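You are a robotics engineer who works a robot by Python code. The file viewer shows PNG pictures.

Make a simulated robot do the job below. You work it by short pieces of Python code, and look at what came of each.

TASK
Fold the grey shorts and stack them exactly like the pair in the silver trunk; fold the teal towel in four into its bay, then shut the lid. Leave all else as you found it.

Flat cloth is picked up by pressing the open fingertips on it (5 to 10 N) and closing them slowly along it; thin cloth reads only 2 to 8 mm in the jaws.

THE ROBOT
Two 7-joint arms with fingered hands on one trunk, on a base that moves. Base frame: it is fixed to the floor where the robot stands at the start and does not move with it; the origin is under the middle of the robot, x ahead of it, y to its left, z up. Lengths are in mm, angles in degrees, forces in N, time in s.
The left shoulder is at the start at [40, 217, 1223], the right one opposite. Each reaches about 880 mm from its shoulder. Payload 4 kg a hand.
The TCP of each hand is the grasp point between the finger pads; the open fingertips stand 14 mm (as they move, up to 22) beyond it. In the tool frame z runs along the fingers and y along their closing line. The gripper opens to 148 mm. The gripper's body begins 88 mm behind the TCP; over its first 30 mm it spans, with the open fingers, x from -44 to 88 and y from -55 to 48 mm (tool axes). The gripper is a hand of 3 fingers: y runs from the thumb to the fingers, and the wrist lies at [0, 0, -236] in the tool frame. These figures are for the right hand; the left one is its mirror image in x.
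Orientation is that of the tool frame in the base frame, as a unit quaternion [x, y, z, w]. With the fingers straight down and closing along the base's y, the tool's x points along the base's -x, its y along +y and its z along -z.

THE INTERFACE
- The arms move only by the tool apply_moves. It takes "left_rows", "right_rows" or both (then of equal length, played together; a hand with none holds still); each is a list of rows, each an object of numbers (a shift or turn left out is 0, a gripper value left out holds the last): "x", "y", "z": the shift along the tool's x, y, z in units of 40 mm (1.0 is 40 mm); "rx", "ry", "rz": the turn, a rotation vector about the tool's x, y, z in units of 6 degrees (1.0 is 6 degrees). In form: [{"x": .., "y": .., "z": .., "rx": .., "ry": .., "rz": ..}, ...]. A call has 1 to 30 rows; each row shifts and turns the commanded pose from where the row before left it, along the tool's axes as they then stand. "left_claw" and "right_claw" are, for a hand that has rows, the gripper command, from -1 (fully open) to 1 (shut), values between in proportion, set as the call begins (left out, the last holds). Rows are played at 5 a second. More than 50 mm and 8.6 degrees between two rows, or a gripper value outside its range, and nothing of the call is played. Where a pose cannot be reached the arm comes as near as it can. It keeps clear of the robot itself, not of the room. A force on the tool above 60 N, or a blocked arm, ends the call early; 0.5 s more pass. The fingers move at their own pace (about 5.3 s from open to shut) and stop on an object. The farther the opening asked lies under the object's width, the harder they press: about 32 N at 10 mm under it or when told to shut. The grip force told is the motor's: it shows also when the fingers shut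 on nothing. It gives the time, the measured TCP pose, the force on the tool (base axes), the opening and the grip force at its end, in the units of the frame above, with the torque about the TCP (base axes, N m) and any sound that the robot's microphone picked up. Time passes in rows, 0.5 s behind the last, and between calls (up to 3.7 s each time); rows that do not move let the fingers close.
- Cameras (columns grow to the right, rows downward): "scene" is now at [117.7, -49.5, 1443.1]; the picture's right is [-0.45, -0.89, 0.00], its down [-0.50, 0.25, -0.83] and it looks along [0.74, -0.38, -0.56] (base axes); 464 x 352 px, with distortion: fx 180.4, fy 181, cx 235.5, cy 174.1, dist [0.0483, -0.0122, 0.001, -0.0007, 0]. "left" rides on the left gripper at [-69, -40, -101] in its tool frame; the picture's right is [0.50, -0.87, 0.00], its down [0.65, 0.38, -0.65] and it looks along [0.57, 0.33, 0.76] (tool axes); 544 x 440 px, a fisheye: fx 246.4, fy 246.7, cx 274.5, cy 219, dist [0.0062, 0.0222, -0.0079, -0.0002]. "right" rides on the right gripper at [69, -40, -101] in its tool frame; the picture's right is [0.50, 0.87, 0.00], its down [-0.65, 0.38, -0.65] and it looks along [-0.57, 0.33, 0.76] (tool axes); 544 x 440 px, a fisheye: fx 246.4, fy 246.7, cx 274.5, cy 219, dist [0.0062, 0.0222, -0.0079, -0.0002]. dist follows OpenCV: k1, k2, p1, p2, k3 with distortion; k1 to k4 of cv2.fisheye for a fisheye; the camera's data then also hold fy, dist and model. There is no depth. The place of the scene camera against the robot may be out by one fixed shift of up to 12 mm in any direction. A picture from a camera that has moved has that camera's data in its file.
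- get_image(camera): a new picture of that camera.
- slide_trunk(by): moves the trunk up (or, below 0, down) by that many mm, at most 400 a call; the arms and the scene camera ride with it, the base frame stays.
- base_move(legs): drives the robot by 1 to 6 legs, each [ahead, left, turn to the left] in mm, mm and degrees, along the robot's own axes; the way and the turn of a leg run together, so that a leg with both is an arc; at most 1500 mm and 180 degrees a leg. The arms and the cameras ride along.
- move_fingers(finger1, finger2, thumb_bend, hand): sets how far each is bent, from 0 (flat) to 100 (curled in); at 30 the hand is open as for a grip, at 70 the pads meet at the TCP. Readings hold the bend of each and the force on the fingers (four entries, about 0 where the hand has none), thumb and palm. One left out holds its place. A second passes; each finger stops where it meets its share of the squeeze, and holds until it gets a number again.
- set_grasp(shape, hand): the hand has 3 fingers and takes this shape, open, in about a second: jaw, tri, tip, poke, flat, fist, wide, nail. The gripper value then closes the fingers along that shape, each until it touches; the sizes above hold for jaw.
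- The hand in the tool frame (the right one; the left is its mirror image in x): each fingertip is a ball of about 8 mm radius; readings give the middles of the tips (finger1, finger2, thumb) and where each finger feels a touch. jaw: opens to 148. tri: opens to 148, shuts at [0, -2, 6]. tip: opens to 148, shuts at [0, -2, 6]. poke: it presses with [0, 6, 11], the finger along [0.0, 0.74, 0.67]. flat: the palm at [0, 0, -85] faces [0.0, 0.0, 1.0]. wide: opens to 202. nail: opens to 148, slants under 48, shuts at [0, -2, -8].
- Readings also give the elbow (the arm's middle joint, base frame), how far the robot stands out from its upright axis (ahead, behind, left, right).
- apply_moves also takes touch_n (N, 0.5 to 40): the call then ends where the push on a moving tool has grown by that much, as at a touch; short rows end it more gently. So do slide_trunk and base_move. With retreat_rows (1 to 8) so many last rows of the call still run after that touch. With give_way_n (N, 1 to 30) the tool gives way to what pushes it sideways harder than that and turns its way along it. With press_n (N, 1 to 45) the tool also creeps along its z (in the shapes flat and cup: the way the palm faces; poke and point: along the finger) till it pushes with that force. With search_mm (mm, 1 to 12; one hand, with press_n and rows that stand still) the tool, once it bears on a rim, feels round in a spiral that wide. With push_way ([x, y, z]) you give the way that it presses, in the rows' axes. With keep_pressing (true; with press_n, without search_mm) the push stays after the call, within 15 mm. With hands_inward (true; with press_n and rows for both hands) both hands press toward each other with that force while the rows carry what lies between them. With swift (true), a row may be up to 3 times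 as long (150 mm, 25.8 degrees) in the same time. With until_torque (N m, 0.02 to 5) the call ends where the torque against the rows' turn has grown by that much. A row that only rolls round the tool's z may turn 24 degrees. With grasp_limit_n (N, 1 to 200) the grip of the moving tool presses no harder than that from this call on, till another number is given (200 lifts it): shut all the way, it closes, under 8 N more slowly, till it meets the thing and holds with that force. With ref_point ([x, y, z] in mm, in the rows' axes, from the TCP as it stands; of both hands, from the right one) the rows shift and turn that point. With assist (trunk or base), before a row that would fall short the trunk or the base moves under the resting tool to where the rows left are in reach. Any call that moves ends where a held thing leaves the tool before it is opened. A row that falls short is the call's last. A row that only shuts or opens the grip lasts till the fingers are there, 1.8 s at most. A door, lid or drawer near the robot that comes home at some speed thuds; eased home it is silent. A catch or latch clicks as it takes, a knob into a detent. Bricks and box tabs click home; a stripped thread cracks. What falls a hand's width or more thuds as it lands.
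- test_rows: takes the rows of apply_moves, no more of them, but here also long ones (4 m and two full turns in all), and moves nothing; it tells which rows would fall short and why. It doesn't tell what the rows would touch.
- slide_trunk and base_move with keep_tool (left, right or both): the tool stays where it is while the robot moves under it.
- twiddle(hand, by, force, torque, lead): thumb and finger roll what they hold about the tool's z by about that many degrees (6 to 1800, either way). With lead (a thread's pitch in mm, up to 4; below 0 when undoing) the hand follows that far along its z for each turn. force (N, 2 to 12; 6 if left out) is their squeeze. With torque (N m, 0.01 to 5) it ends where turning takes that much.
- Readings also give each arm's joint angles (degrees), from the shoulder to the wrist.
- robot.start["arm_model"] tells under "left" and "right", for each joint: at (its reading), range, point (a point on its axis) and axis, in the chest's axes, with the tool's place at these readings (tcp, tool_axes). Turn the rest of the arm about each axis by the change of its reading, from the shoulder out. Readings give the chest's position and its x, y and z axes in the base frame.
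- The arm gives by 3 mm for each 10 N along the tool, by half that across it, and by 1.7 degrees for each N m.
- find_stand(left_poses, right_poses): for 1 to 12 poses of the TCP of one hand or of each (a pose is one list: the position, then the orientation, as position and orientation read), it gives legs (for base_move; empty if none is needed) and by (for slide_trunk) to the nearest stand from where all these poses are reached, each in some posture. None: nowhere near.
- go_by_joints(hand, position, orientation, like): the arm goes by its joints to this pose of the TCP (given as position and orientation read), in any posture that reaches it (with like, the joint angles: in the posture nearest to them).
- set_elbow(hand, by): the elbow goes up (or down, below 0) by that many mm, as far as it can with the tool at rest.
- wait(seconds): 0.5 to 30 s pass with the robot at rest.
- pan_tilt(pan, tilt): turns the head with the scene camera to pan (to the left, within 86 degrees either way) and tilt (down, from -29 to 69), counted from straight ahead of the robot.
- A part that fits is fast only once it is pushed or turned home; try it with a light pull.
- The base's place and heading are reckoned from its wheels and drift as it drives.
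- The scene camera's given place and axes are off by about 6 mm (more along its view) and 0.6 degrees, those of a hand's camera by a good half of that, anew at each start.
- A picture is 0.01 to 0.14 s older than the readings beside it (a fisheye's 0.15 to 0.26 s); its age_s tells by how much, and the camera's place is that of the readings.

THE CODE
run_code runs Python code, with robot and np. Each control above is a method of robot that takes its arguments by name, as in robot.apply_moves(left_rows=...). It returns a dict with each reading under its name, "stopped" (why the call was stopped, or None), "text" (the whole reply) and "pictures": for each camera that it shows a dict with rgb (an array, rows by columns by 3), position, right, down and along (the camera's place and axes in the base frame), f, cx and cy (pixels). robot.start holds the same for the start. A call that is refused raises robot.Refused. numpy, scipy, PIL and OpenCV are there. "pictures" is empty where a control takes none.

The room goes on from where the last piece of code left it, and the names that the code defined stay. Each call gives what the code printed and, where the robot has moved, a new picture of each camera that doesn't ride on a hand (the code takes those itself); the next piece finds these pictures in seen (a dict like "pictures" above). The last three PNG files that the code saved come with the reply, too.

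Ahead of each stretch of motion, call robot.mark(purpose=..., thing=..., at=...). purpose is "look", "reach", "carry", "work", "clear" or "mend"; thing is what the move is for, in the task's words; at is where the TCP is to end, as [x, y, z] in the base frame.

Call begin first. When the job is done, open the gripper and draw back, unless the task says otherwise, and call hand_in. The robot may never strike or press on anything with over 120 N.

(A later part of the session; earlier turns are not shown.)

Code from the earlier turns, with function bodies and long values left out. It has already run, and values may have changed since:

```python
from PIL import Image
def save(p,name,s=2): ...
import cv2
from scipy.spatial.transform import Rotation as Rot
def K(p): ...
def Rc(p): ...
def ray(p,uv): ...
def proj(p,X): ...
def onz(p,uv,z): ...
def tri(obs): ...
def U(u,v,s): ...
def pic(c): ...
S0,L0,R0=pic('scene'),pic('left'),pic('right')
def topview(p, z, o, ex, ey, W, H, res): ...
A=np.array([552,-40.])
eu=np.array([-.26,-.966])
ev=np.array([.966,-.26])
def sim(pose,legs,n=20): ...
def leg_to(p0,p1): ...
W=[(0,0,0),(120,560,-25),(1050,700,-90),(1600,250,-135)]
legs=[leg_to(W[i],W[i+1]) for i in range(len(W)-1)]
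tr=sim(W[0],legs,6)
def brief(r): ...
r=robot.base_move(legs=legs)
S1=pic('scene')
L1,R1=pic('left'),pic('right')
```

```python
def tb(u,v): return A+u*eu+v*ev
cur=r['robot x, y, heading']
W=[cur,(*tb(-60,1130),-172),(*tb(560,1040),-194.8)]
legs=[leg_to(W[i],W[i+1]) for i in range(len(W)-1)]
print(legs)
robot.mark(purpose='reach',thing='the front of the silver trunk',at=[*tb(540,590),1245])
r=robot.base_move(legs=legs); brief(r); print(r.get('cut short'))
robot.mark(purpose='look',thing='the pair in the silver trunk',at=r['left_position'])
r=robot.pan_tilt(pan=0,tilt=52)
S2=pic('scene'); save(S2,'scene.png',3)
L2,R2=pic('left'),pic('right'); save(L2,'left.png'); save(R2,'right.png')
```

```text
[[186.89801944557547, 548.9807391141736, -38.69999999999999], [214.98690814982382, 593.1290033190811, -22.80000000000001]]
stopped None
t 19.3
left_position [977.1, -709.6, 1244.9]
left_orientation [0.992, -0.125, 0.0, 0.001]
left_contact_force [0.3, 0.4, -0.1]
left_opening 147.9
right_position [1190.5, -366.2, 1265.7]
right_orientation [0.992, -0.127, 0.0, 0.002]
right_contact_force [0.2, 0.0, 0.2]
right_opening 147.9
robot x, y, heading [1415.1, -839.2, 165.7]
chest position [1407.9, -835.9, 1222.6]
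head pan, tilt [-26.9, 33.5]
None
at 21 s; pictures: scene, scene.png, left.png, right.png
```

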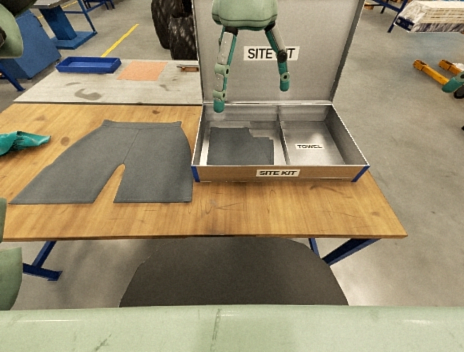

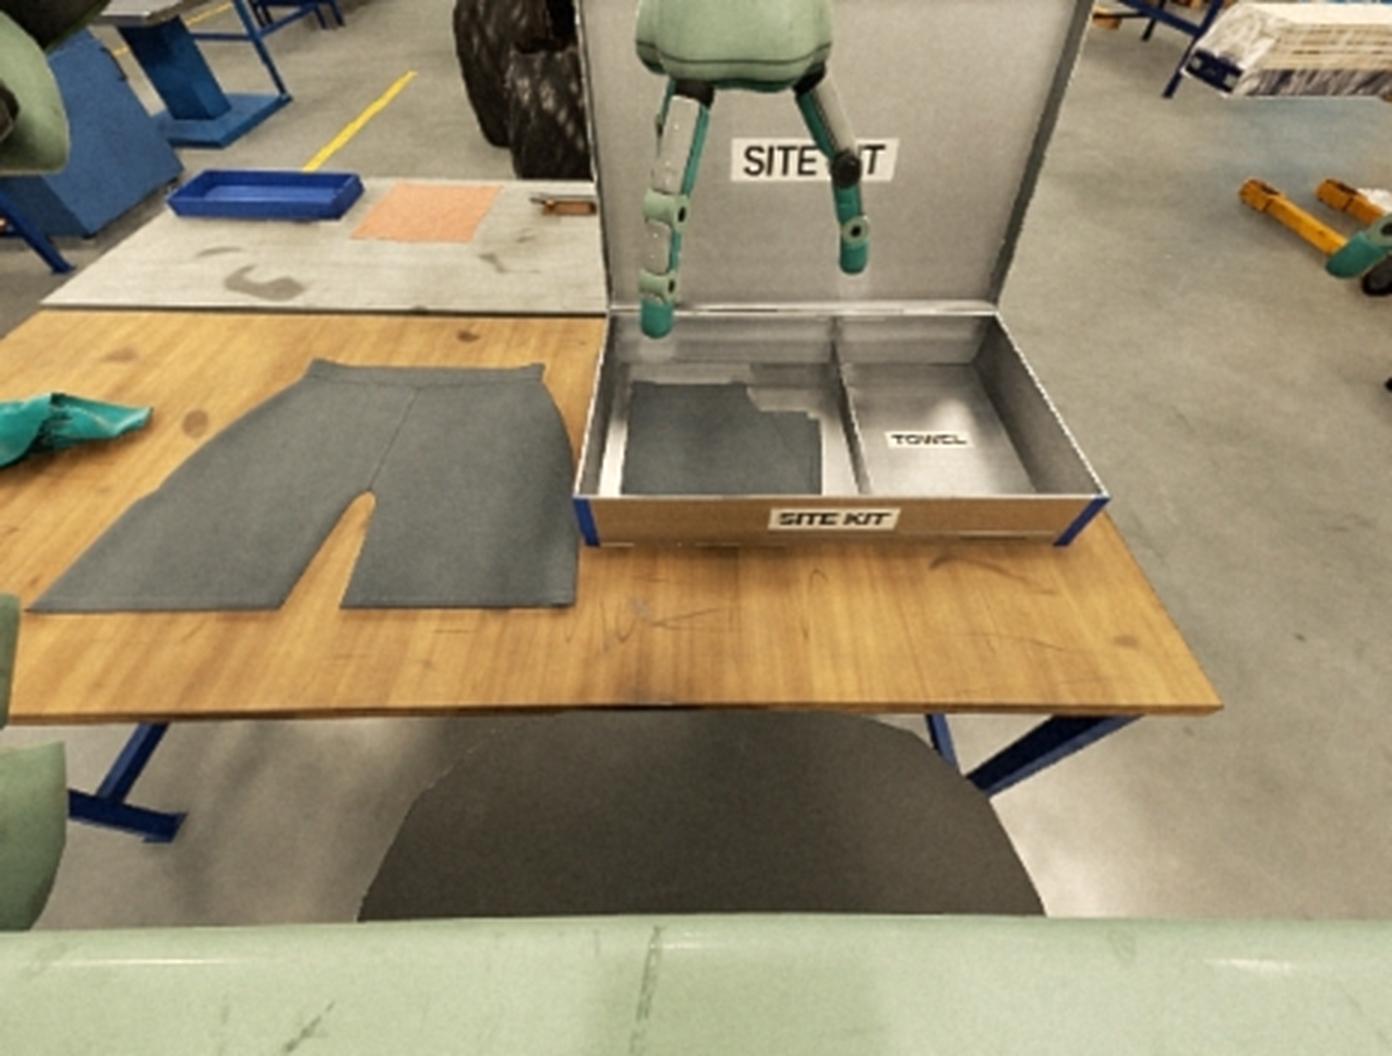

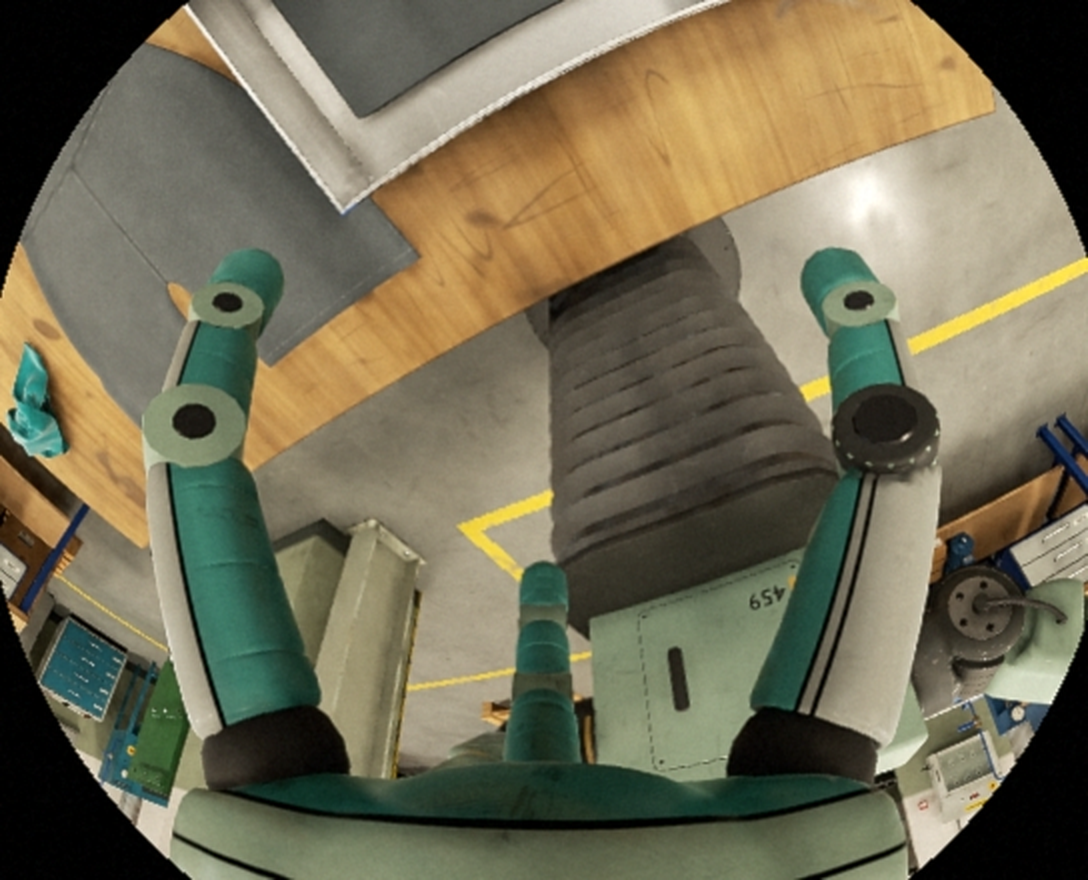

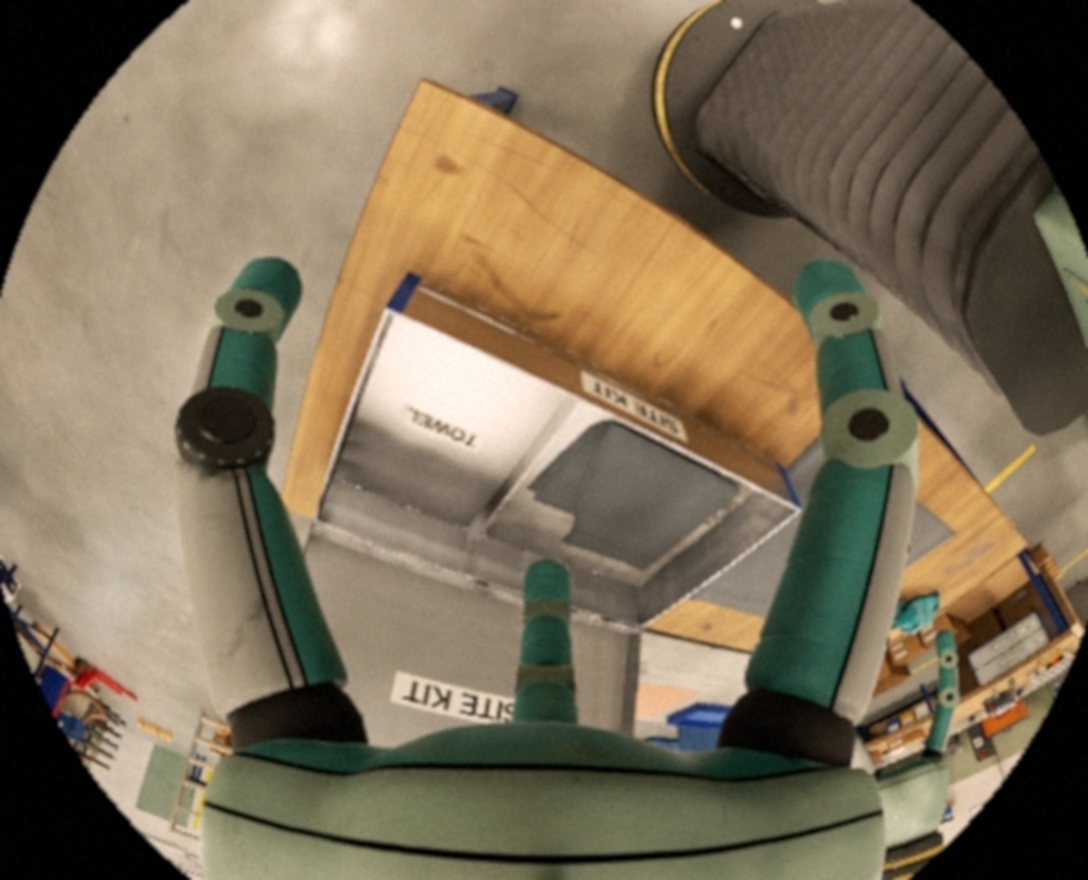

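```python
def picavg(c,n=8):
    ps=[pic(c) for i in range(n)]
    p=dict(ps[-1]); p['rgb']=np.mean([q['rgb'].astype(np.float32) for q in ps],0).round().astype(np.uint8); return p
S2,L2,R2=picavg('scene'),picavg('left'),picavg('right')
Bc,e=tri([(S2,U(1222,706,3)),(L2,U(994,108,2)),(R2,U(424,80,2))]); print(Bc,e)
a=onz(S2,U(1222,706,3),820); b=onz(S2,U(10,714,3),820); print(a,b,np.degrees(np.arctan2(*(b-a)[1::-1]))-90+360)
a=onz(L2,U(994,108,2),820); b=onz(L2,U(140,545,2),820); print(a,b,np.degrees(np.arctan2(*(b-a)[1::-1]))-90+360)
print('hem corner',tri([(S2,U(574,606,3)),(L2,U(419,257,2))]))
print('hem corner in',tri([(S2,U(341,607,3)),(L2,U(272,366,2))]))
print('trunk FL top',tri([(S2,U(574,496,3)),(L2,U(343,212,2)),(R2,U(801,508,2))]))
print('trunk FR top',tri([(S2,U(1110,497,3)),(R2,U(387,308,2))]))
print('trunk BR top',tri([(S2,U(997,312,3)),(R2,U(317,520,2))]))
print('trunk BL top',tri([(S2,U(610,312,3)),(R2,U(640,626,2))]))
```

```text
[1241.2 -220.2  822.3] [5.1, 3.7, 2.8]
[1237.8 -223.3  820. ] [  919.1 -1465.7   820. ] 165.60882709824938
[1244.7 -213.7  820. ] [  784.1 -1950.2   820. ] 165.14481402554657
hem corner (array([ 949.4, -884.2,  829.5]), [0.5, 0.5])
hem corner in (array([  881. , -1148.8,   830.4]), [1.5, 1.5])
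trunk FL top (array([ 861. , -855.1,  923.3]), [1.7, 1.3, 1.3])
trunk FR top (array([1014.2, -238.3,  910.9]), [1.8, 1.8])
trunk BR top (array([ 624.9, -140.4,  909.4]), [0.2, 0.2])
trunk BL top (array([ 456.7, -755.6,  911. ]), [1.9, 1.9])
at 21 s; pictures: none, as the robot has not moved
```

```python
HD=165.3; O=np.array([1241.,-220.,0])
def setframe():
    global RT
    RT=Rot.from_euler('z',HD,degrees=True).as_matrix()
setframe()
def T2B(p): return O+np.array(p,float)@RT.T
def B2T(p): return (np.array(p,float)-O)@RT
def tv(p,z,X0,X1,Y0,Y1,res,grid=50,gain=None):
    # up = +X, left = +Y
    o=T2B([X1,Y1,0]); W=int((Y1-Y0)/res);H=int((X1-X0)/res)
    im=topview(p,z,o,-RT[:2,1],-RT[:2,0],W,H,res).copy()
    if gain is not None: im=np.clip((im.astype(float)-gain[0])*255/(gain[1]-gain[0]),0,255).astype(np.uint8)
    if grid:
        for x in range(int(np.ceil(X0/grid))*grid,int(X1)+1,grid):
            v=int(round((X1-x)/res)); cv2.putText(im,str(x),(0,v+4),0,.4,(255,255,0))
            for y in range(int(np.ceil(Y0/grid))*grid,int(Y1)+1,grid):
                u=int(round((Y1-y)/res)); cv2.drawMarker(im,(u,v),(255,60,60),cv2.MARKER_CROSS,5,1)
        for y in range(int(np.ceil(Y0/grid))*grid,int(Y1)+1,grid):
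            u=int(round((Y1-y)/res)); cv2.putText(im,str(y),(u-14,10),0,.4,(255,255,0))
    return im
def sv(im,n): Image.fromarray(im).save(n)
sv(tv(S2,824,-20,780,0,1850,1.3),'a.png')
sv(np.hstack([tv(S2,832,200,650,330,780,.65,gain=(20,180)),tv(R2,832,200,650,330,780,.65,gain=(20,180))]),'b.png')
sv(tv(L2,824,-20,780,300,1850,1.3),'c.png')
print(B2T(r['chest position']))
```

```text
[-318.3  552.4 1222.6]
at 21 s; pictures: a.png, b.png, c.png
```

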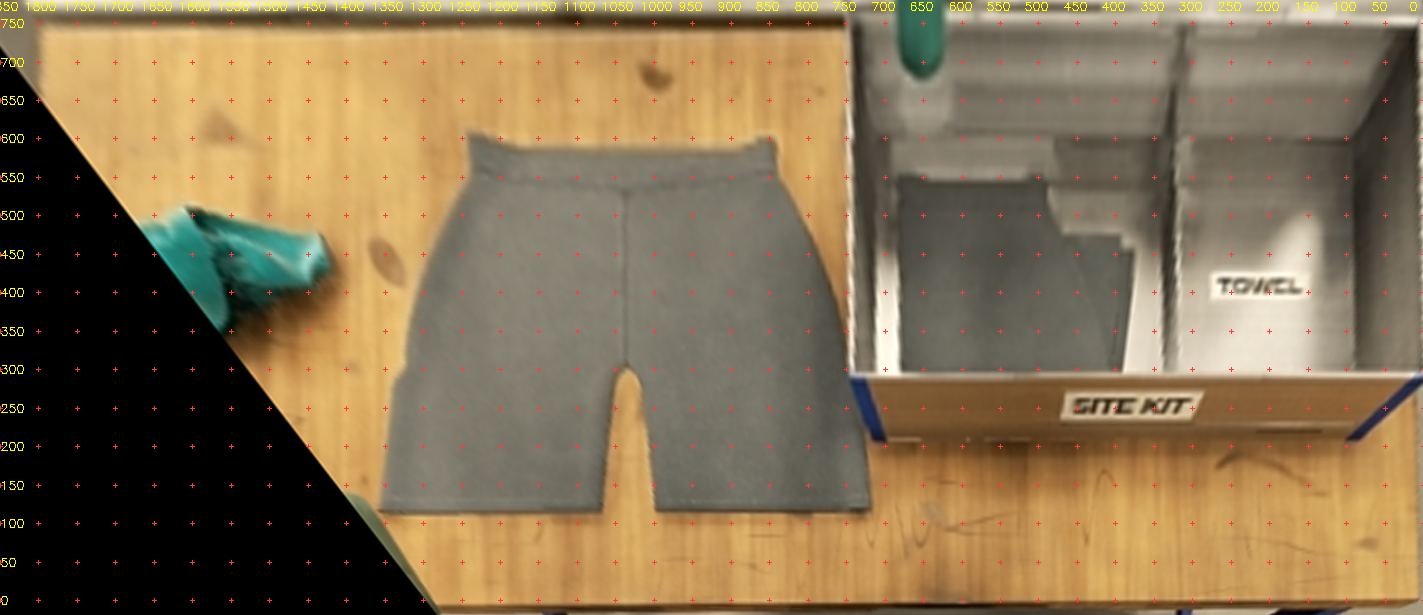

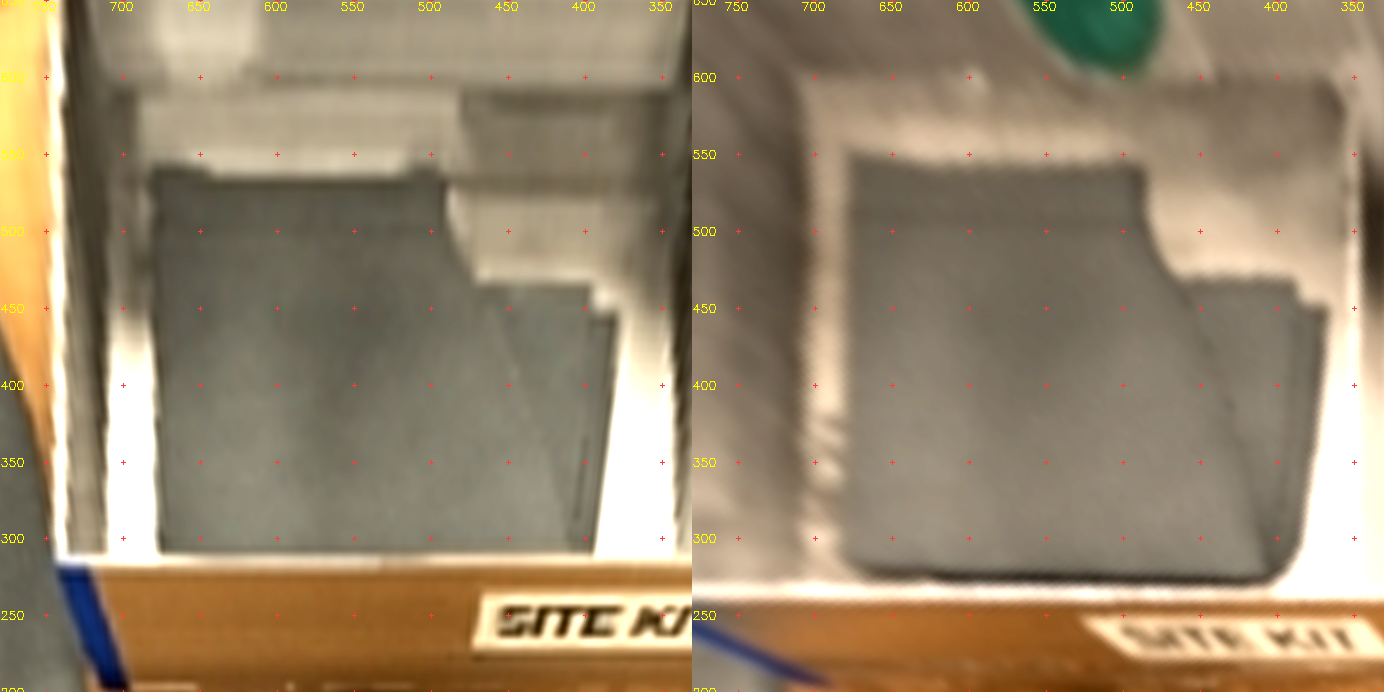

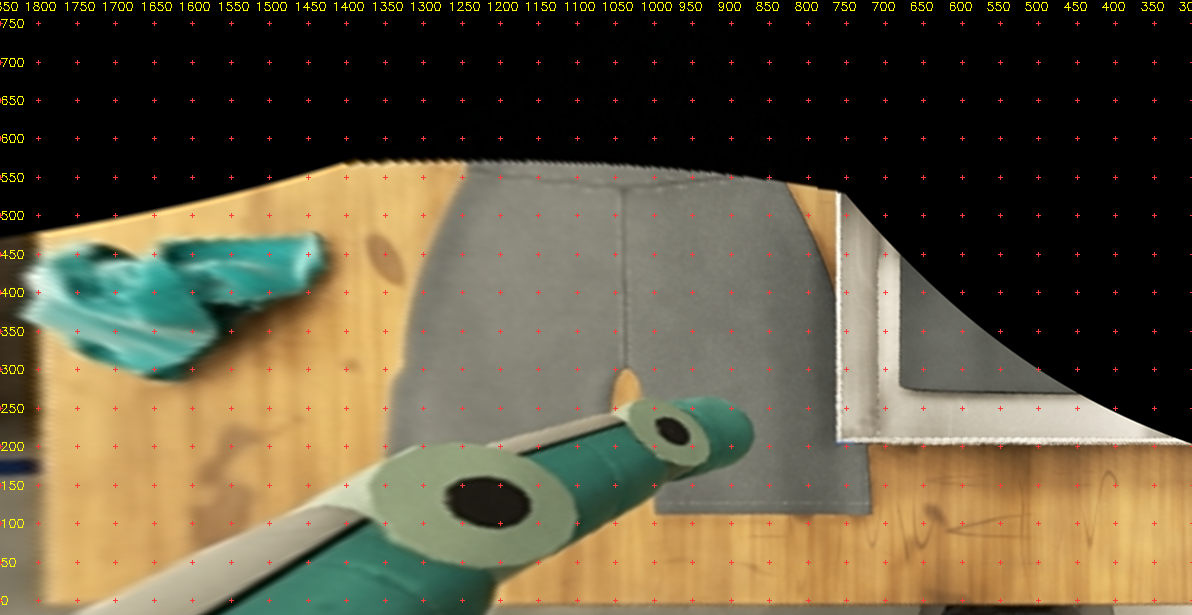

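```python
# silhouettes of the column in the robot's own frame (start pictures: robot frame = base frame)
def sideview(p,x,Y0,Y1,Z0,Z1,res):
    u,v=np.meshgrid(np.arange(Y0,Y1,res),np.arange(Z1,Z0,-res))
    X=np.stack([np.full(u.shape,x),u,v],-1)
    q=proj(p,X.reshape(-1,3)).reshape(*u.shape,2).astype(np.float32)
    im=cv2.remap(p['rgb'],q[...,0],q[...,1],cv2.INTER_CUBIC).copy()
    for z in range(Z0,Z1,100):
        cv2.putText(im,str(z),(0,int((Z1-z)/res)),0,.4,(255,255,0))
        for y in range(Y0,Y1,100): cv2.drawMarker(im,(int((y-Y0)/res),int((Z1-z)/res)),(255,0,0),0,6)
    return im
rows=[]
for p in (L0,R0):
    rows.append(np.hstack([sideview(p,x,-300,300,400,1400,2) for x in (100,140,180,220)]))
sv(np.vstack(rows),'a.png')
for z in (0,200,280):
    print(z,onz(R0,U(655,90,2),z),onz(L0,U(625,168,2),z),onz(L0,U(520,270,2),z),onz(L0,U(738,270,2),z))
```

```text
0 [ 134.3 -202.3    0. ] [ 231.5 -118.     0. ] [110.6 279.7   0. ] [-191.1 -294.1    0. ]
200 [ 153.1 -237.5  200. ] [ 274.5 -108.9  200. ] [171.6 229.7 200. ] [ -85.3 -258.8  200. ]
280 [ 160.7 -251.5  280. ] [ 291.8 -105.3  280. ] [196.  209.7 280. ] [ -43.  -244.8  280. ]
at 21 s; pictures: a.png
```

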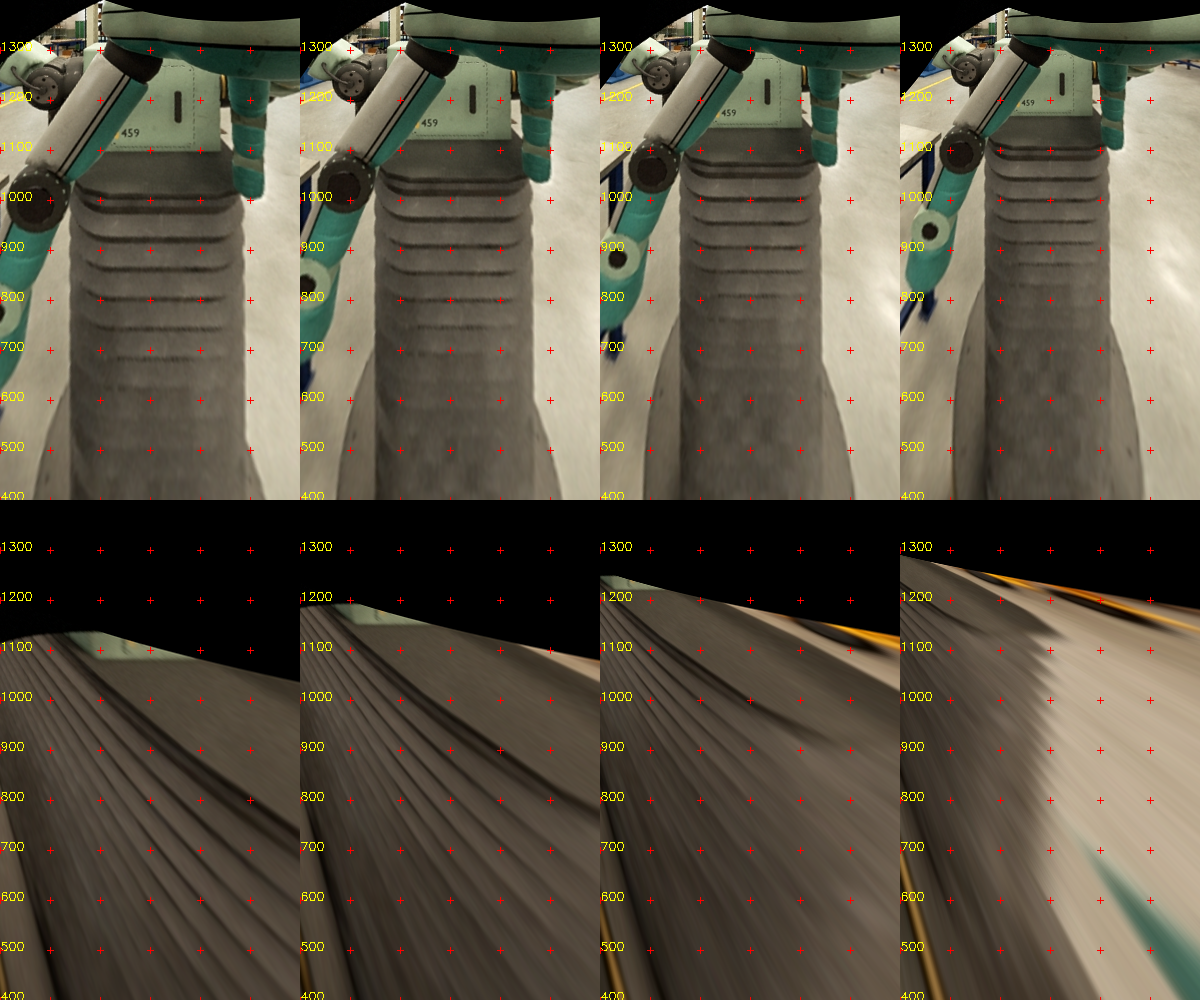

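```python
from scipy.optimize import least_squares
AM=robot.start['arm_model']
def fk(h,q,pts=False):
    m=AM[h]; R=np.eye(3); t=np.zeros(3); P=[]
    for i in range(7):
        a=np.array(m['axis'][i]);a=a/np.linalg.norm(a); p=np.array(m['point'][i])
        P.append(R@p+t)
        Ri=Rot.from_rotvec(a*np.radians(q[i]-m['at'][i])).as_matrix()
        t=R@(p-Ri@p)+t; R=R@Ri
    u,s,vt=np.linalg.svd(np.array(m['tool_axes']).T)
    if pts: return R@np.array(m['tcp'])+t, R@(u@vt), np.array(P)
    return R@np.array(m['tcp'])+t, R@(u@vt)
def ik(h,p,R,q0,w=0.02):
    rg=np.array(AM[h]['range']); lo,hi=rg[:,0]+2,rg[:,1]-2; q0=np.clip(q0,lo+.1,hi-.1)
    def f(q):
        a,b=fk(h,q); return np.r_[a-p,200*Rot.from_matrix(b@R.T).as_rotvec(),w*(q-q0)]
    s=least_squares(f,q0,bounds=(lo,hi),max_nfev=60); e=f(s.x)
    return s.x,np.linalg.norm(e[:3]),np.degrees(np.linalg.norm(e[3:6])/200)
def down(yaw,tilt=0,tdir=0):
    # tool frame in T: z down, tool y (thumb->fingers) at angle yaw from +X; fingers lean toward direction tdir by tilt
    y=np.array([np.cos(np.radians(yaw)),np.sin(np.radians(yaw)),0]); z=np.array([0,0,-1.]); M=np.c_[np.cross(y,z),y,z]
    d=np.array([np.cos(np.radians(tdir)),np.sin(np.radians(tdir)),0])
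    return Rot.from_rotvec(np.cross(z,d)*np.radians(tilt)).as_matrix()@M
def ikT(h,stand,p,R,q0):
    X,Y,th,Z=stand; Rs=Rot.from_euler('z',th,degrees=True).as_matrix()
    return ik(h,Rs.T@(np.array(p,float)-[X+5*np.cos(np.radians(th)),Y+5*np.sin(np.radians(th)),Z]),Rs.T@R,np.array(q0,float))
qL,qR=r['left_joint angles'],r['right_joint angles']
for th,Yr in [(45,1250),(50,1200),(55,1200),(60,1200),(60,1130),(70,1130)]:
    st=(-262,Yr,th,1090)
    print(st)
    for yaw in (0,90,180,270):
        a=ikT('right',st,(565,1215,830),down(yaw,6,0),qR); b=ikT('left',st,(140,1330,830),down(yaw),qL)
        print('  ',yaw,a[0].round(),round(a[1]),round(a[2]),'|',b[0].round(),round(b[1]),round(b[2]))
```

```text
(-262, 1250, 45, 1090)
   0 [-64. 145. -16.  54. -13.  55. 170.] 15 4 | [  85.  -21.  -90.   81. -130.  109. -158.] 4 1
   90 [-64. 139.   0.  53. -38.  58.  93.] 12 3 | [  85.  -21.  -90.   81. -130.  109.  -68.] 4 1
   180 [-64. 139.   0.  53. -38.  58.   3.] 12 3 | [  85.  -21.  -90.   81. -130.  109.   22.] 4 1
   270 [-64. 139.   0.  53. -38.  58. -87.] 12 3 | [  85.  -21.  -90.   81. -130.  109.  112.] 4 1
(-262, 1200, 50, 1090)
   0 [-64. 145. -20.  55.  -8.  56. 170.] 14 4 | [  85.  -21.  -90.   78. -129.  109. -167.] 2 1
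   90 [-64. 137.   0.  52. -39.  60.  96.] 9 3 | [  85.  -21.  -90.   78. -130.  109.  -77.] 2 1
   180 [-64. 137.   0.  52. -40.  60.   6.] 9 3 | [  85.  -21.  -90.   78. -130.  110.   13.] 2 1
   270 [-64. 137.   0.  52. -40.  60. -84.] 9 3 | [  85.  -21.  -90.   78. -130.  110.  103.] 2 1
(-262, 1200, 55, 1090)
   0 [  65.   60.  -39.   44. -162.  118.  170.] 2 1 | [  85.  -21.  -90.   81. -128.  104. -166.] 15 5
   90 [-64. 128.   6.  48. -51.  68.  96.] 0 0 | [  85.  -21.  -90.   81. -128.  104.  -76.] 15 5
   180 [-64. 128.   7.  48. -52.  68.   6.] 0 0 | [  85.  -21.  -90.   81. -128.  104.   14.] 15 5
   270 [-64. 128.   8.  48. -53.  68. -83.] 0 0 | [  85.  -21.  -90.   81. -128.  104.  104.] 15 5
(-262, 1200, 60, 1090)
   0 [  55.   67.  -29.   49. -162.  121.  170.] 2 2 | [  84.  -21.  -90.   84. -127.   99. -165.] 29 10
   90 [-61. 112.  29.  53. -85.  78. 104.] 0 0 | [  84.  -21.  -90.   84. -127.   99.  -75.] 29 10
   180 [-62. 112.  30.  53. -86.  78.  14.] 0 0 | [  84.  -21.  -90.   84. -127.   99.   15.] 29 10
   270 [-62. 112.  31.  53. -87.  78. -76.] 0 0 | [  84.  -21.  -90.   84. -127.   99.  105.] 29 10
(-262, 1130, 60, 1090)
   0 [  71.   57.  -43.   34. -162.  117.  170.] 5 3 | [  92.  -21.  -97.   76. -116.   94. -170.] 12 5
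   90 [-64. 130.   1.  48. -44.  66.  99.] 2 1 | [  85.  -21.  -90.   74. -128.  105.  -88.] 12 4
   180 [-64. 130.   1.  48. -45.  66.   9.] 2 1 | [  85.  -21.  -90.   74. -128.  105.    2.] 12 4
   270 [-64. 130.   2.  48. -45.  66. -81.] 2 1 | [  85.  -21.  -90.   74. -128.  105.   92.] 12 4
(-262, 1130, 70, 1090)
   0 [  46.   72.  -20.   47. -162.  121.  170.] 5 3 | [  87.  -21.  -93.   83. -121.   89. -170.] 39 13
   90 [-51. 104.  23.  55. -92.  81. 108.] 0 0 | [  84.  -21.  -90.   82. -126.   94.  -85.] 39 13
   180 [-50. 104.  22.  55. -92.  81.  18.] 0 0 | [  84.  -21.  -90.   82. -126.   94.    5.] 39 13
   270 [-50. 104.  22.  55. -92.  80. -72.] 0 0 | [  84.  -21.  -90.   82. -126.   94.   95.] 39 13
at 21 s; pictures: none, as the robot has not moved
```

```python
for q4 in (2,10,20,30,50,70,90,120,144):
    q=np.array(qL);q[3]=q4; p,R,P=fk('left',q,True); print(q4,np.linalg.norm(p-236*R[:,2]-P[1]).round(),end='; ')
print()
seeds={'left':[[90,20,-60,50,-90,100,0],[60,30,-40,60,-150,100,0],[100,40,-100,60,-90,100,0],[70,20,0,50,120,100,0],[90,30,-90,50,40,-100,0]],
       'right':[[90,20,60,50,-90,100,0],[60,30,40,60,-150,100,0],[100,40,100,60,-90,100,0],[70,20,0,50,120,100,0],[90,30,90,50,40,-100,0],[90,30,-90,50,-90,100,0]]}
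for h in ('left','right'):
  for q in ([0,0,0,2,0,0,0],[90,0,0,2,0,0,0],[90,30,0,90,0,0,0],[90,30,90,90,0,0,0]):
    p,R,P=fk(h,q,True); print(h,q,P[3].round(),p.round(),R[:,2].round(1))
```

```text
2 644.0; 10 646.0; 20 644.0; 30 637.0; 50 609.0; 70 564.0; 90 501.0; 120 381.0; 144 269.0; 
left [0, 0, 0, 2, 0, 0, 0] [  67.  218. -365.] [  56.  217. -879.] [ 0. -0. -1.]
left [90, 0, 0, 2, 0, 0, 0] [401. 219.  32.] [915. 219.  21.] [1. 0. 0.]
left [90, 30, 0, 90, 0, 0, 0] [352. 401.  31.] [376. 418. 545.] [-0.  0.  1.]
left [90, 30, 90, 90, 0, 0, 0] [337. 427.   1.] [106. 887.  -0.] [-0.5  0.9 -0. ]
right [0, 0, 0, 2, 0, 0, 0] [  67. -215. -364.] [  57. -216. -878.] [ 0. -0. -1.]
right [90, 0, 0, 2, 0, 0, 0] [ 401. -214.   33.] [ 915. -214.   22.] [1. 0. 0.]
right [90, 30, 0, 90, 0, 0, 0] [ 352. -397.   33.] [ 376. -411.  546.] [-0.  0.  1.]
right [90, 30, 90, 90, 0, 0, 0] [ 337. -423.    3.] [ 106. -883.    3.] [-0.5 -0.9 -0. ]
at 21 s; pictures: none, as the robot has not moved
```

```python
qN=np.array([85,35,-90,60,-100,110,0.])
for th,Yr in [(35,1300),(40,1280),(45,1250),(45,1180),(50,1200),(50,1130),(55,1130)]:
    st=(-262,Yr,th,1090)
    print(st)
    for yaw in (0,90,180,270):
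        a=ikT('right',st,(565,1215,830),down(yaw,6,0),qN); b=ikT('left',st,(140,1330,830),down(yaw),qN)
        print('  ',yaw,a[0].round(),round(a[1]),round(a[2]),'|',b[0].round(),round(b[1]),round(b[2]))
```

```text
(-262, 1300, 35, 1090)
   0 [  99.   44. -127.   43.  -90.   78. -170.] 11 5 | [  71.  -21.  -71.   73. -162.  142.  170.] 20 13
   90 [  88.   34.  -97.   11. -113.   96.   73.] 2 1 | [  95.  -20. -100.   83. -113.   95.  -52.] 0 0
   180 [  88.   34. -100.   11. -110.   96.  -17.] 2 1 | [  88.  -19.  -93.   83. -124.  105.   34.] 0 0
   270 [  88.   34. -102.   11. -108.   96. -106.] 2 1 | [  77.  -19.  -82.   83. -147.  125.  112.] 0 0
(-262, 1280, 40, 1090)
   0 [ 101.   49. -129.   45.  -90.   79. -170.] 7 4 | [  70.  -21.  -71.   76. -162.  140.  170.] 21 11
   90 [  87.   46.  -92.   29. -119.   97.   83.] 0 0 | [  85.  -21.  -91.   81. -130.  110.  -63.] 1 0
   180 [  89.   46.  -98.   29. -114.   96.   -6.] 0 0 | [  85.  -21.  -90.   81. -130.  110.   26.] 1 0
   270 [  90.   46. -102.   29. -110.   94.  -95.] 0 0 | [  85.  -21.  -90.   81. -131.  111.  116.] 1 0
(-262, 1250, 45, 1090)
   0 [ 102.   53. -130.   45.  -90.   81. -170.] 4 2 | [  70.  -21.  -72.   78. -162.  138.  170.] 20 8
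   90 [  86.   53.  -89.   37. -123.   98.   89.] 0 0 | [  85.  -21.  -90.   81. -130.  109.  -68.] 4 1
   180 [  89.   53.  -97.   38. -116.   96.    1.] 0 0 | [  85.  -21.  -90.   81. -130.  109.   22.] 4 1
   270 [  91.   53. -103.   38. -111.   94.  -89.] 0 0 | [  85.  -21.  -90.   81. -130.  109.  112.] 4 1
(-262, 1180, 45, 1090)
   0 [  97.   44. -125.   36.  -90.   84. -170.] 4 2 | [  72.  -17.  -73.   78. -162.  138.  170.] 4 3
   90 [  88.   41.  -94.   23. -118.   97.   88.] 0 0 | [  95.  -15. -101.   81. -111.   94.  -68.] 0 0
   180 [  89.   41.  -99.   23. -113.   96.   -2.] 0 0 | [  90.  -14.  -95.   81. -121.  103.   19.] 0 0
   270 [  89.   41. -102.   23. -110.   95.  -91.] 0 0 | [  80.  -14.  -84.   81. -141.  120.   99.] 0 0
(-262, 1200, 50, 1090)
   0 [ 101.   54. -128.   43.  -91.   84. -170.] 1 1 | [  71.  -21.  -73.   78. -162.  135.  170.] 11 4
   90 [  86.   56.  -88.   41. -124.   99.   94.] 0 0 | [  85.  -21.  -90.   78. -129.  109.  -77.] 2 1
   180 [  89.   56.  -97.   41. -117.   96.    6.] 0 0 | [  85.  -21.  -90.   78. -130.  109.   13.] 2 1
   270 [  91.   56. -103.   41. -112.   94.  -83.] 0 0 | [  85.  -21.  -90.   78. -130.  110.  103.] 2 1
(-262, 1130, 50, 1090)
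   0 [  96.   44. -124.   32.  -91.   86. -170.] 3 1 | [  73.  -16.  -73.   77. -162.  135.  167.] 0 0
   90 [  88.   43.  -94.   24. -119.   98.   91.] 0 0 | [  95.  -15. -102.   77. -110.   94.  -78.] 0 0
   180 [  89.   43.  -99.   24. -114.   96.    2.] 0 0 | [  91.  -15.  -96.   77. -119.  101.   10.] 0 0
   270 [  90.   43. -103.   24. -110.   95.  -88.] 0 0 | [  82.  -15.  -86.   77. -137.  116.   92.] 0 0
(-262, 1130, 55, 1090)
   0 [  93.   54. -108.   38. -108.   92. -170.] 0 0 | [  77.  -21.  -79.   71. -152.  126.  170.] 0 0
   90 [  86.   55.  -89.   37. -124.   99.   97.] 0 0 | [  94.  -21. -100.   71. -111.   96.  -83.] 0 0
   180 [  89.   55.  -97.   37. -117.   96.    9.] 0 0 | [  91.  -21.  -97.   71. -118.  101.    5.] 0 0
   270 [  91.   55. -103.   38. -112.   94.  -81.] 0 0 | [  83.  -20.  -87.   71. -135.  114.   89.] 0 0
at 21 s; pictures: none, as the robot has not moved
```

```python
sv(tv(L2,0,-1800,400,0,3000,2.5,grid=200),'a.png')
for uv in [(352,522),(372,517),(424,562),(322,520),(275,545),(350,540)]:
    print(uv,B2T(onz(L2,U(*uv,2),0)))
# finer top view of the shorts
sv(tv(S2,824,80,640,690,1390,.55,gain=(40,190)),'b.png')
```

```text
(352, 522) [-804.7 2119.6    0. ]
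(372, 517) [-823.4 2001.5   -0. ]
(424, 562) [-1202.2  2011.2     0. ]
(322, 520) [-724.9 2253.     0. ]
(275, 545) [-743.1 2690.6    0. ]
(350, 540) [-898.9 2235.9    0. ]
at 21 s; pictures: a.png, b.png
```

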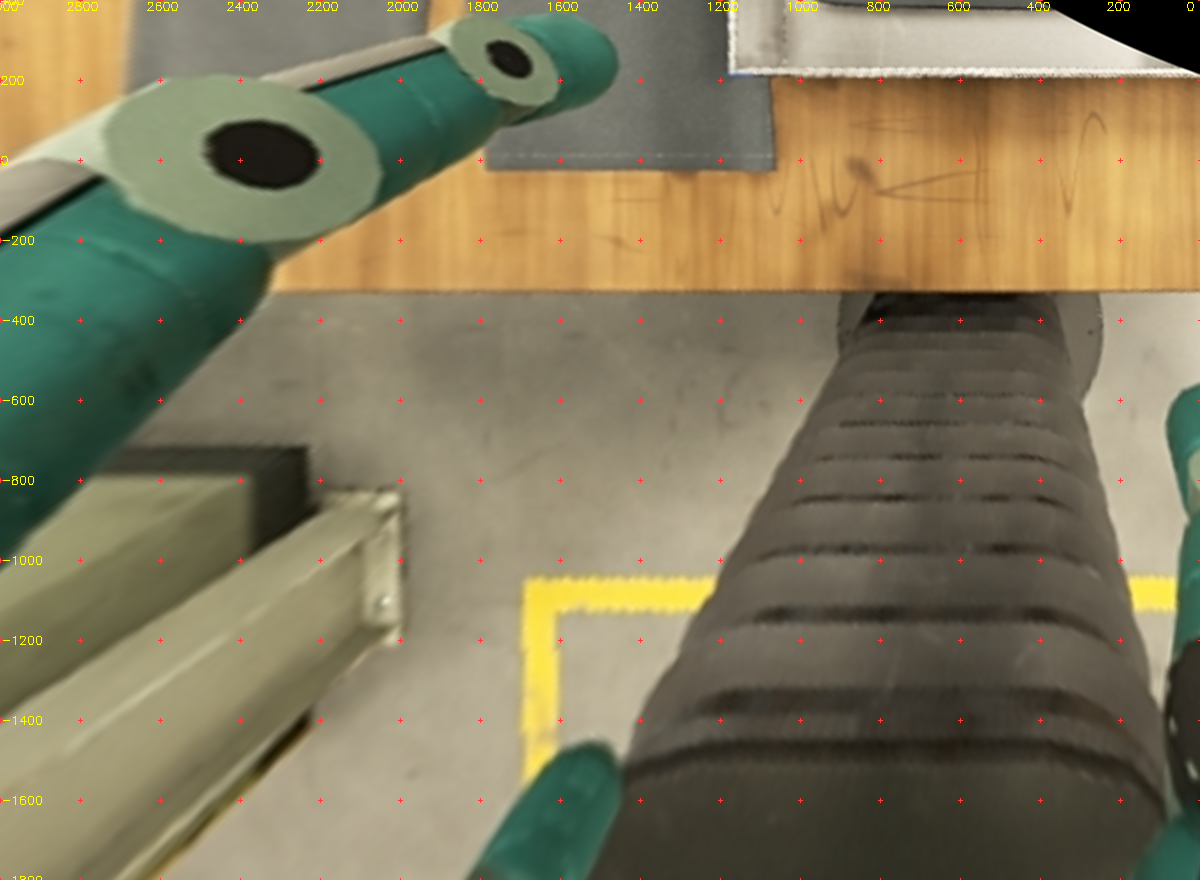

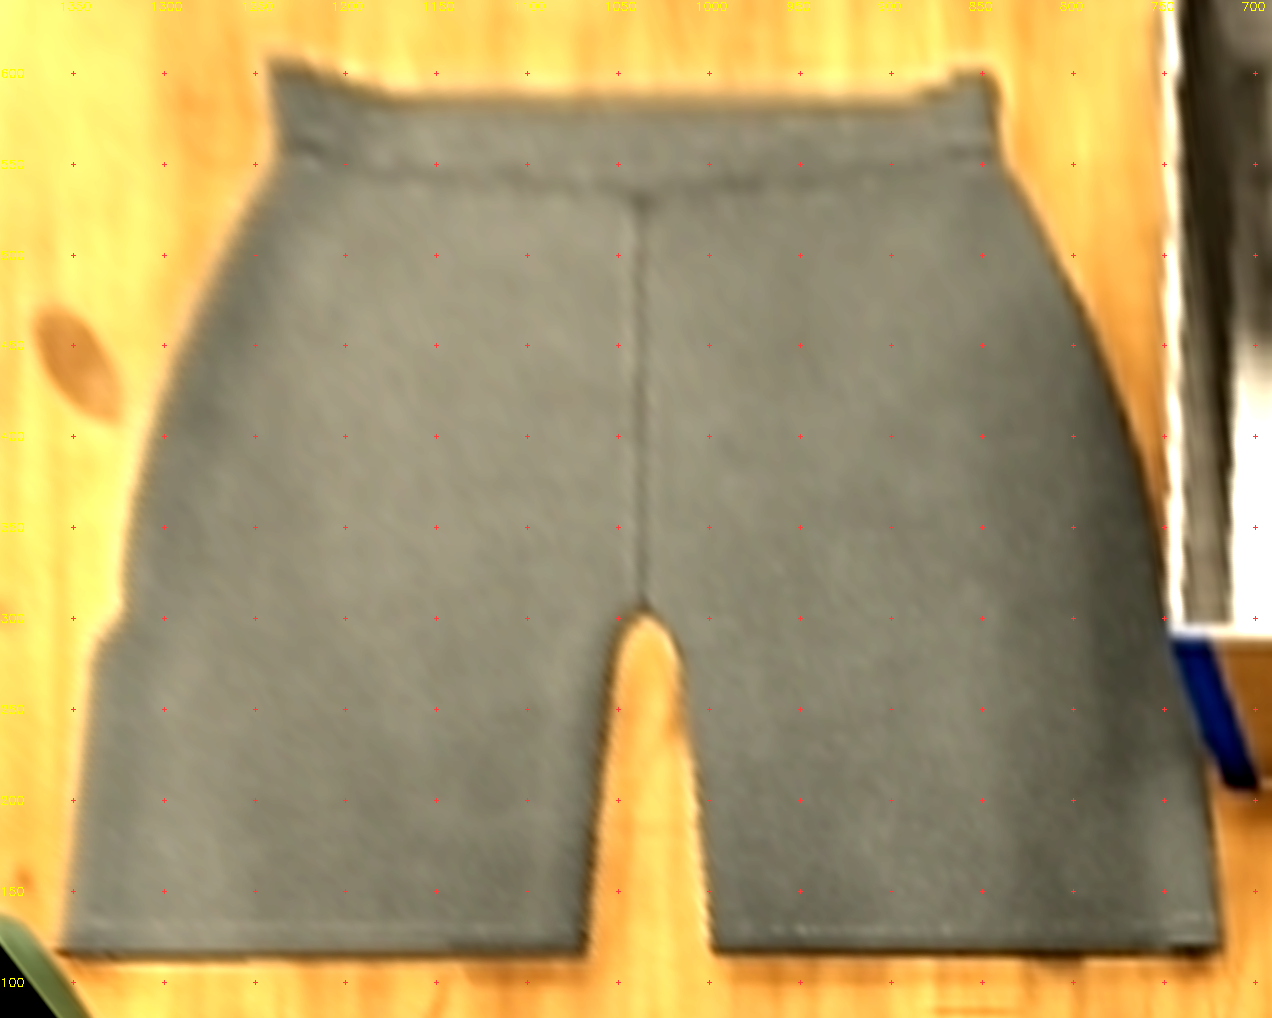

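```python
import matplotlib
```

```text
Traceback (most recent call last):
  File "code16", line 2, in <module>
    import matplotlib
ModuleNotFoundError: No module named 'matplotlib'
at 21 s; pictures: none, as the robot has not moved
```

```python
im=np.full((900,900,3),255,np.uint8)
Q=lambda p:(int(450-p[1]*1.2),int(550-p[0]*1.2))
for rr in (150,200,250): cv2.circle(im,Q((0,0)),int(rr*1.2),(200,200,200),1)
cp=np.array([1415.1,-839.2,0]); Rr=Rot.from_euler('z',165.7,degrees=True).as_matrix()
o2=[(358,915),(385,850),(430,780),(490,735),(560,712),(700,706),(830,710),(920,735),(980,785),(1020,850),(1045,912)]
o0=[(570,1055),(620,1020),(690,985),(757,963),(840,1000),(890,1055)]
for z,c in [(1000,(255,0,0)),(1060,(0,160,0)),(1120,(0,0,255))]:
    P=np.array([(onz(S2,U(*uv,3),z)-cp)@Rr for uv in o2]); cv2.polylines(im,[np.array([Q(p) for p in P])],False,c,1); print(z,P[:,:2].round().tolist())
    P=np.array([onz(S0,U(*uv,3),z) for uv in o0]); cv2.polylines(im,[np.array([Q(p) for p in P])],False,c,2)
for p,uvs in [(L0,[(552,500),(550,400),(838,470),(800,380)]),(R0,[(1000,385),(900,300),(830,240)])]:
    for uv in uvs:
        d=ray(p,U(*uv,2)); d=d/np.linalg.norm(d[:2]); cv2.line(im,Q(p['position']),Q(p['position']+900*d),(0,0,0),1)
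sv(im,'a.png')
```

```text
1000 [[136.0, 209.0], [169.0, 205.0], [210.0, 190.0], [239.0, 156.0], [255.0, 108.0], [258.0, 2.0], [255.0, -96.0], [237.0, -159.0], [204.0, -191.0], [167.0, -205.0], [135.0, -208.0]]
1060 [[133.0, 178.0], [161.0, 175.0], [196.0, 162.0], [221.0, 133.0], [234.0, 92.0], [237.0, 2.0], [234.0, -82.0], [219.0, -136.0], [191.0, -164.0], [159.0, -175.0], [132.0, -178.0]]
1120 [[130.0, 147.0], [153.0, 145.0], [182.0, 134.0], [203.0, 110.0], [214.0, 76.0], [216.0, 1.0], [214.0, -69.0], [201.0, -114.0], [178.0, -137.0], [151.0, -146.0], [129.0, -148.0]]
at 21 s; pictures: a.png
```

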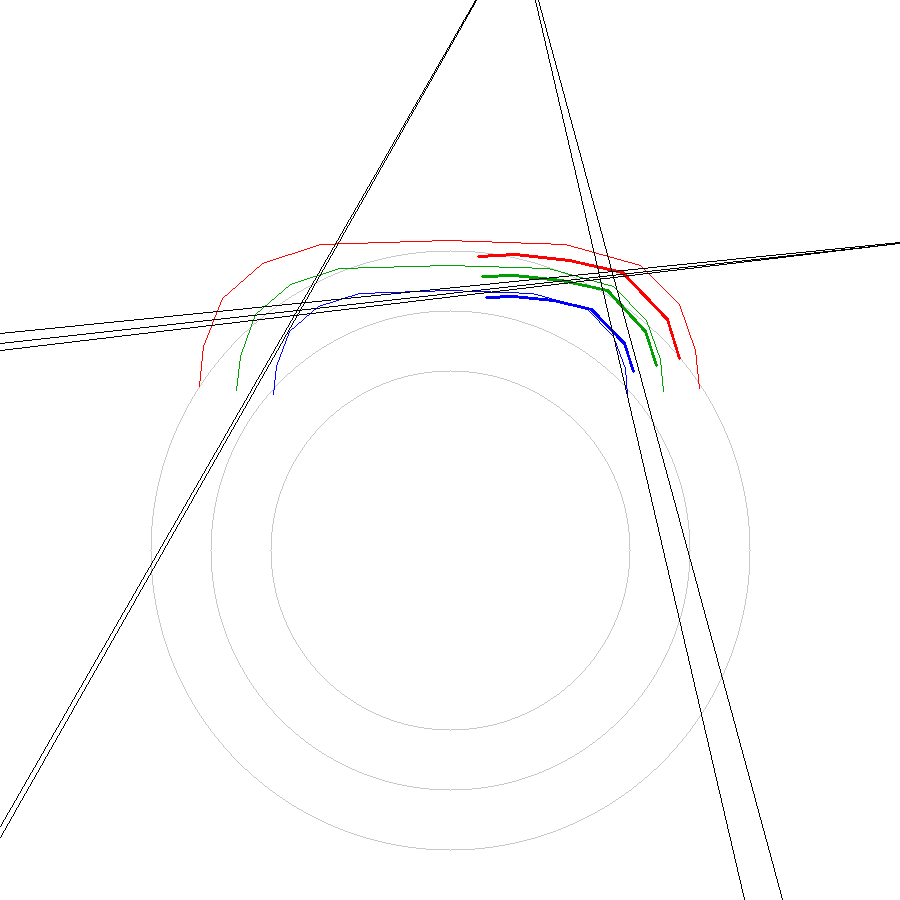

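```python
last=r
def upd(x):
    global last
    last=x
    if x.get('stopped') or x.get('cut short'): print('!! stopped',x.get('stopped'),x.get('cut short'))
    return x
def wrap(a): return (a+180)%360-180
def stand():
    x,y,h=last['robot x, y, heading']; p=B2T([x,y,0]); return np.array([p[0],p[1],wrap(h-HD)])
def drive(ways,**kw):
    W=[tuple(stand())]+list(ways); legs=[leg_to(W[i],W[i+1]) for i in range(len(W)-1)]
    tr=sim(W[0],legs); print('legs',np.round(legs).tolist(),'max X',tr[:,0].max().round())
    return upd(robot.base_move(legs=legs,**kw))
def pose(h):
    return B2T(last[h+'_position']), RT.T@Rot.from_quat(last[h+'_orientation']).as_matrix()
def st():
    print('t',last['t'],'stand',stand(),'chest z',last['chest position'][2], 'sound' , last.get('sound'))
    for h in ('left','right'):
        p,R=pose(h)
        print(h,p,'z',np.round(R[:,2],2).tolist(),'yaw',round(np.degrees(np.arctan2(R[1,1],R[0,1]))%360),'F',np.array(last[h+'_contact_force'])@RT,'open',last[h+'_opening'],'grip',last[h+'_finger_force'],'q',np.round(last[h+'_joint angles']).tolist())
def mark(purpose,thing,p): robot.mark(purpose=purpose,thing=thing,at=[float(v) for v in T2B(p)])
print(stand())
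mark('reach','the grey shorts',[555,1212,830])
drive([(-330,1000,0.4),(-266,1160,51)])
upd(robot.pan_tilt(pan=-42,tilt=48))
st()
S3=picavg('scene'); save(S3,'scene.png',3)
sv(tv(S3,822,-50,780,300,1850,1.2),'a.png')
```

```text
[-325.5  554.7    0.4]
legs [[-1.0, 445.0, 0.0], [131.0, 120.0, 51.0]] max X -266.0
!! stopped stopped in leg 2: the robot was blocked (no touch is felt); the commanded pose is now the measured one None
t 27.6 stand [-266.5 1102.8   36.7] chest z 1222.6 sound None
left [ 107.3 1361.4 1244.5] z [-0.0, 0.0, -1.0] yaw 127 F [-0.4 -0.2 -0.2] open 147.9 grip 0.0 q [122.0, 8.0, -89.0, 80.0, -104.0, 126.0, -60.0]
right [ 242.8  979.2 1264.4] z [-0.0, 0.01, -1.0] yaw 127 F [-0.1 -0.3  0.2] open 147.9 grip 0.1 q [-4.0, 124.0, 28.0, 106.0, -94.0, 124.0, 76.0]
at 28 s; pictures: scene, scene.png, a.png
```

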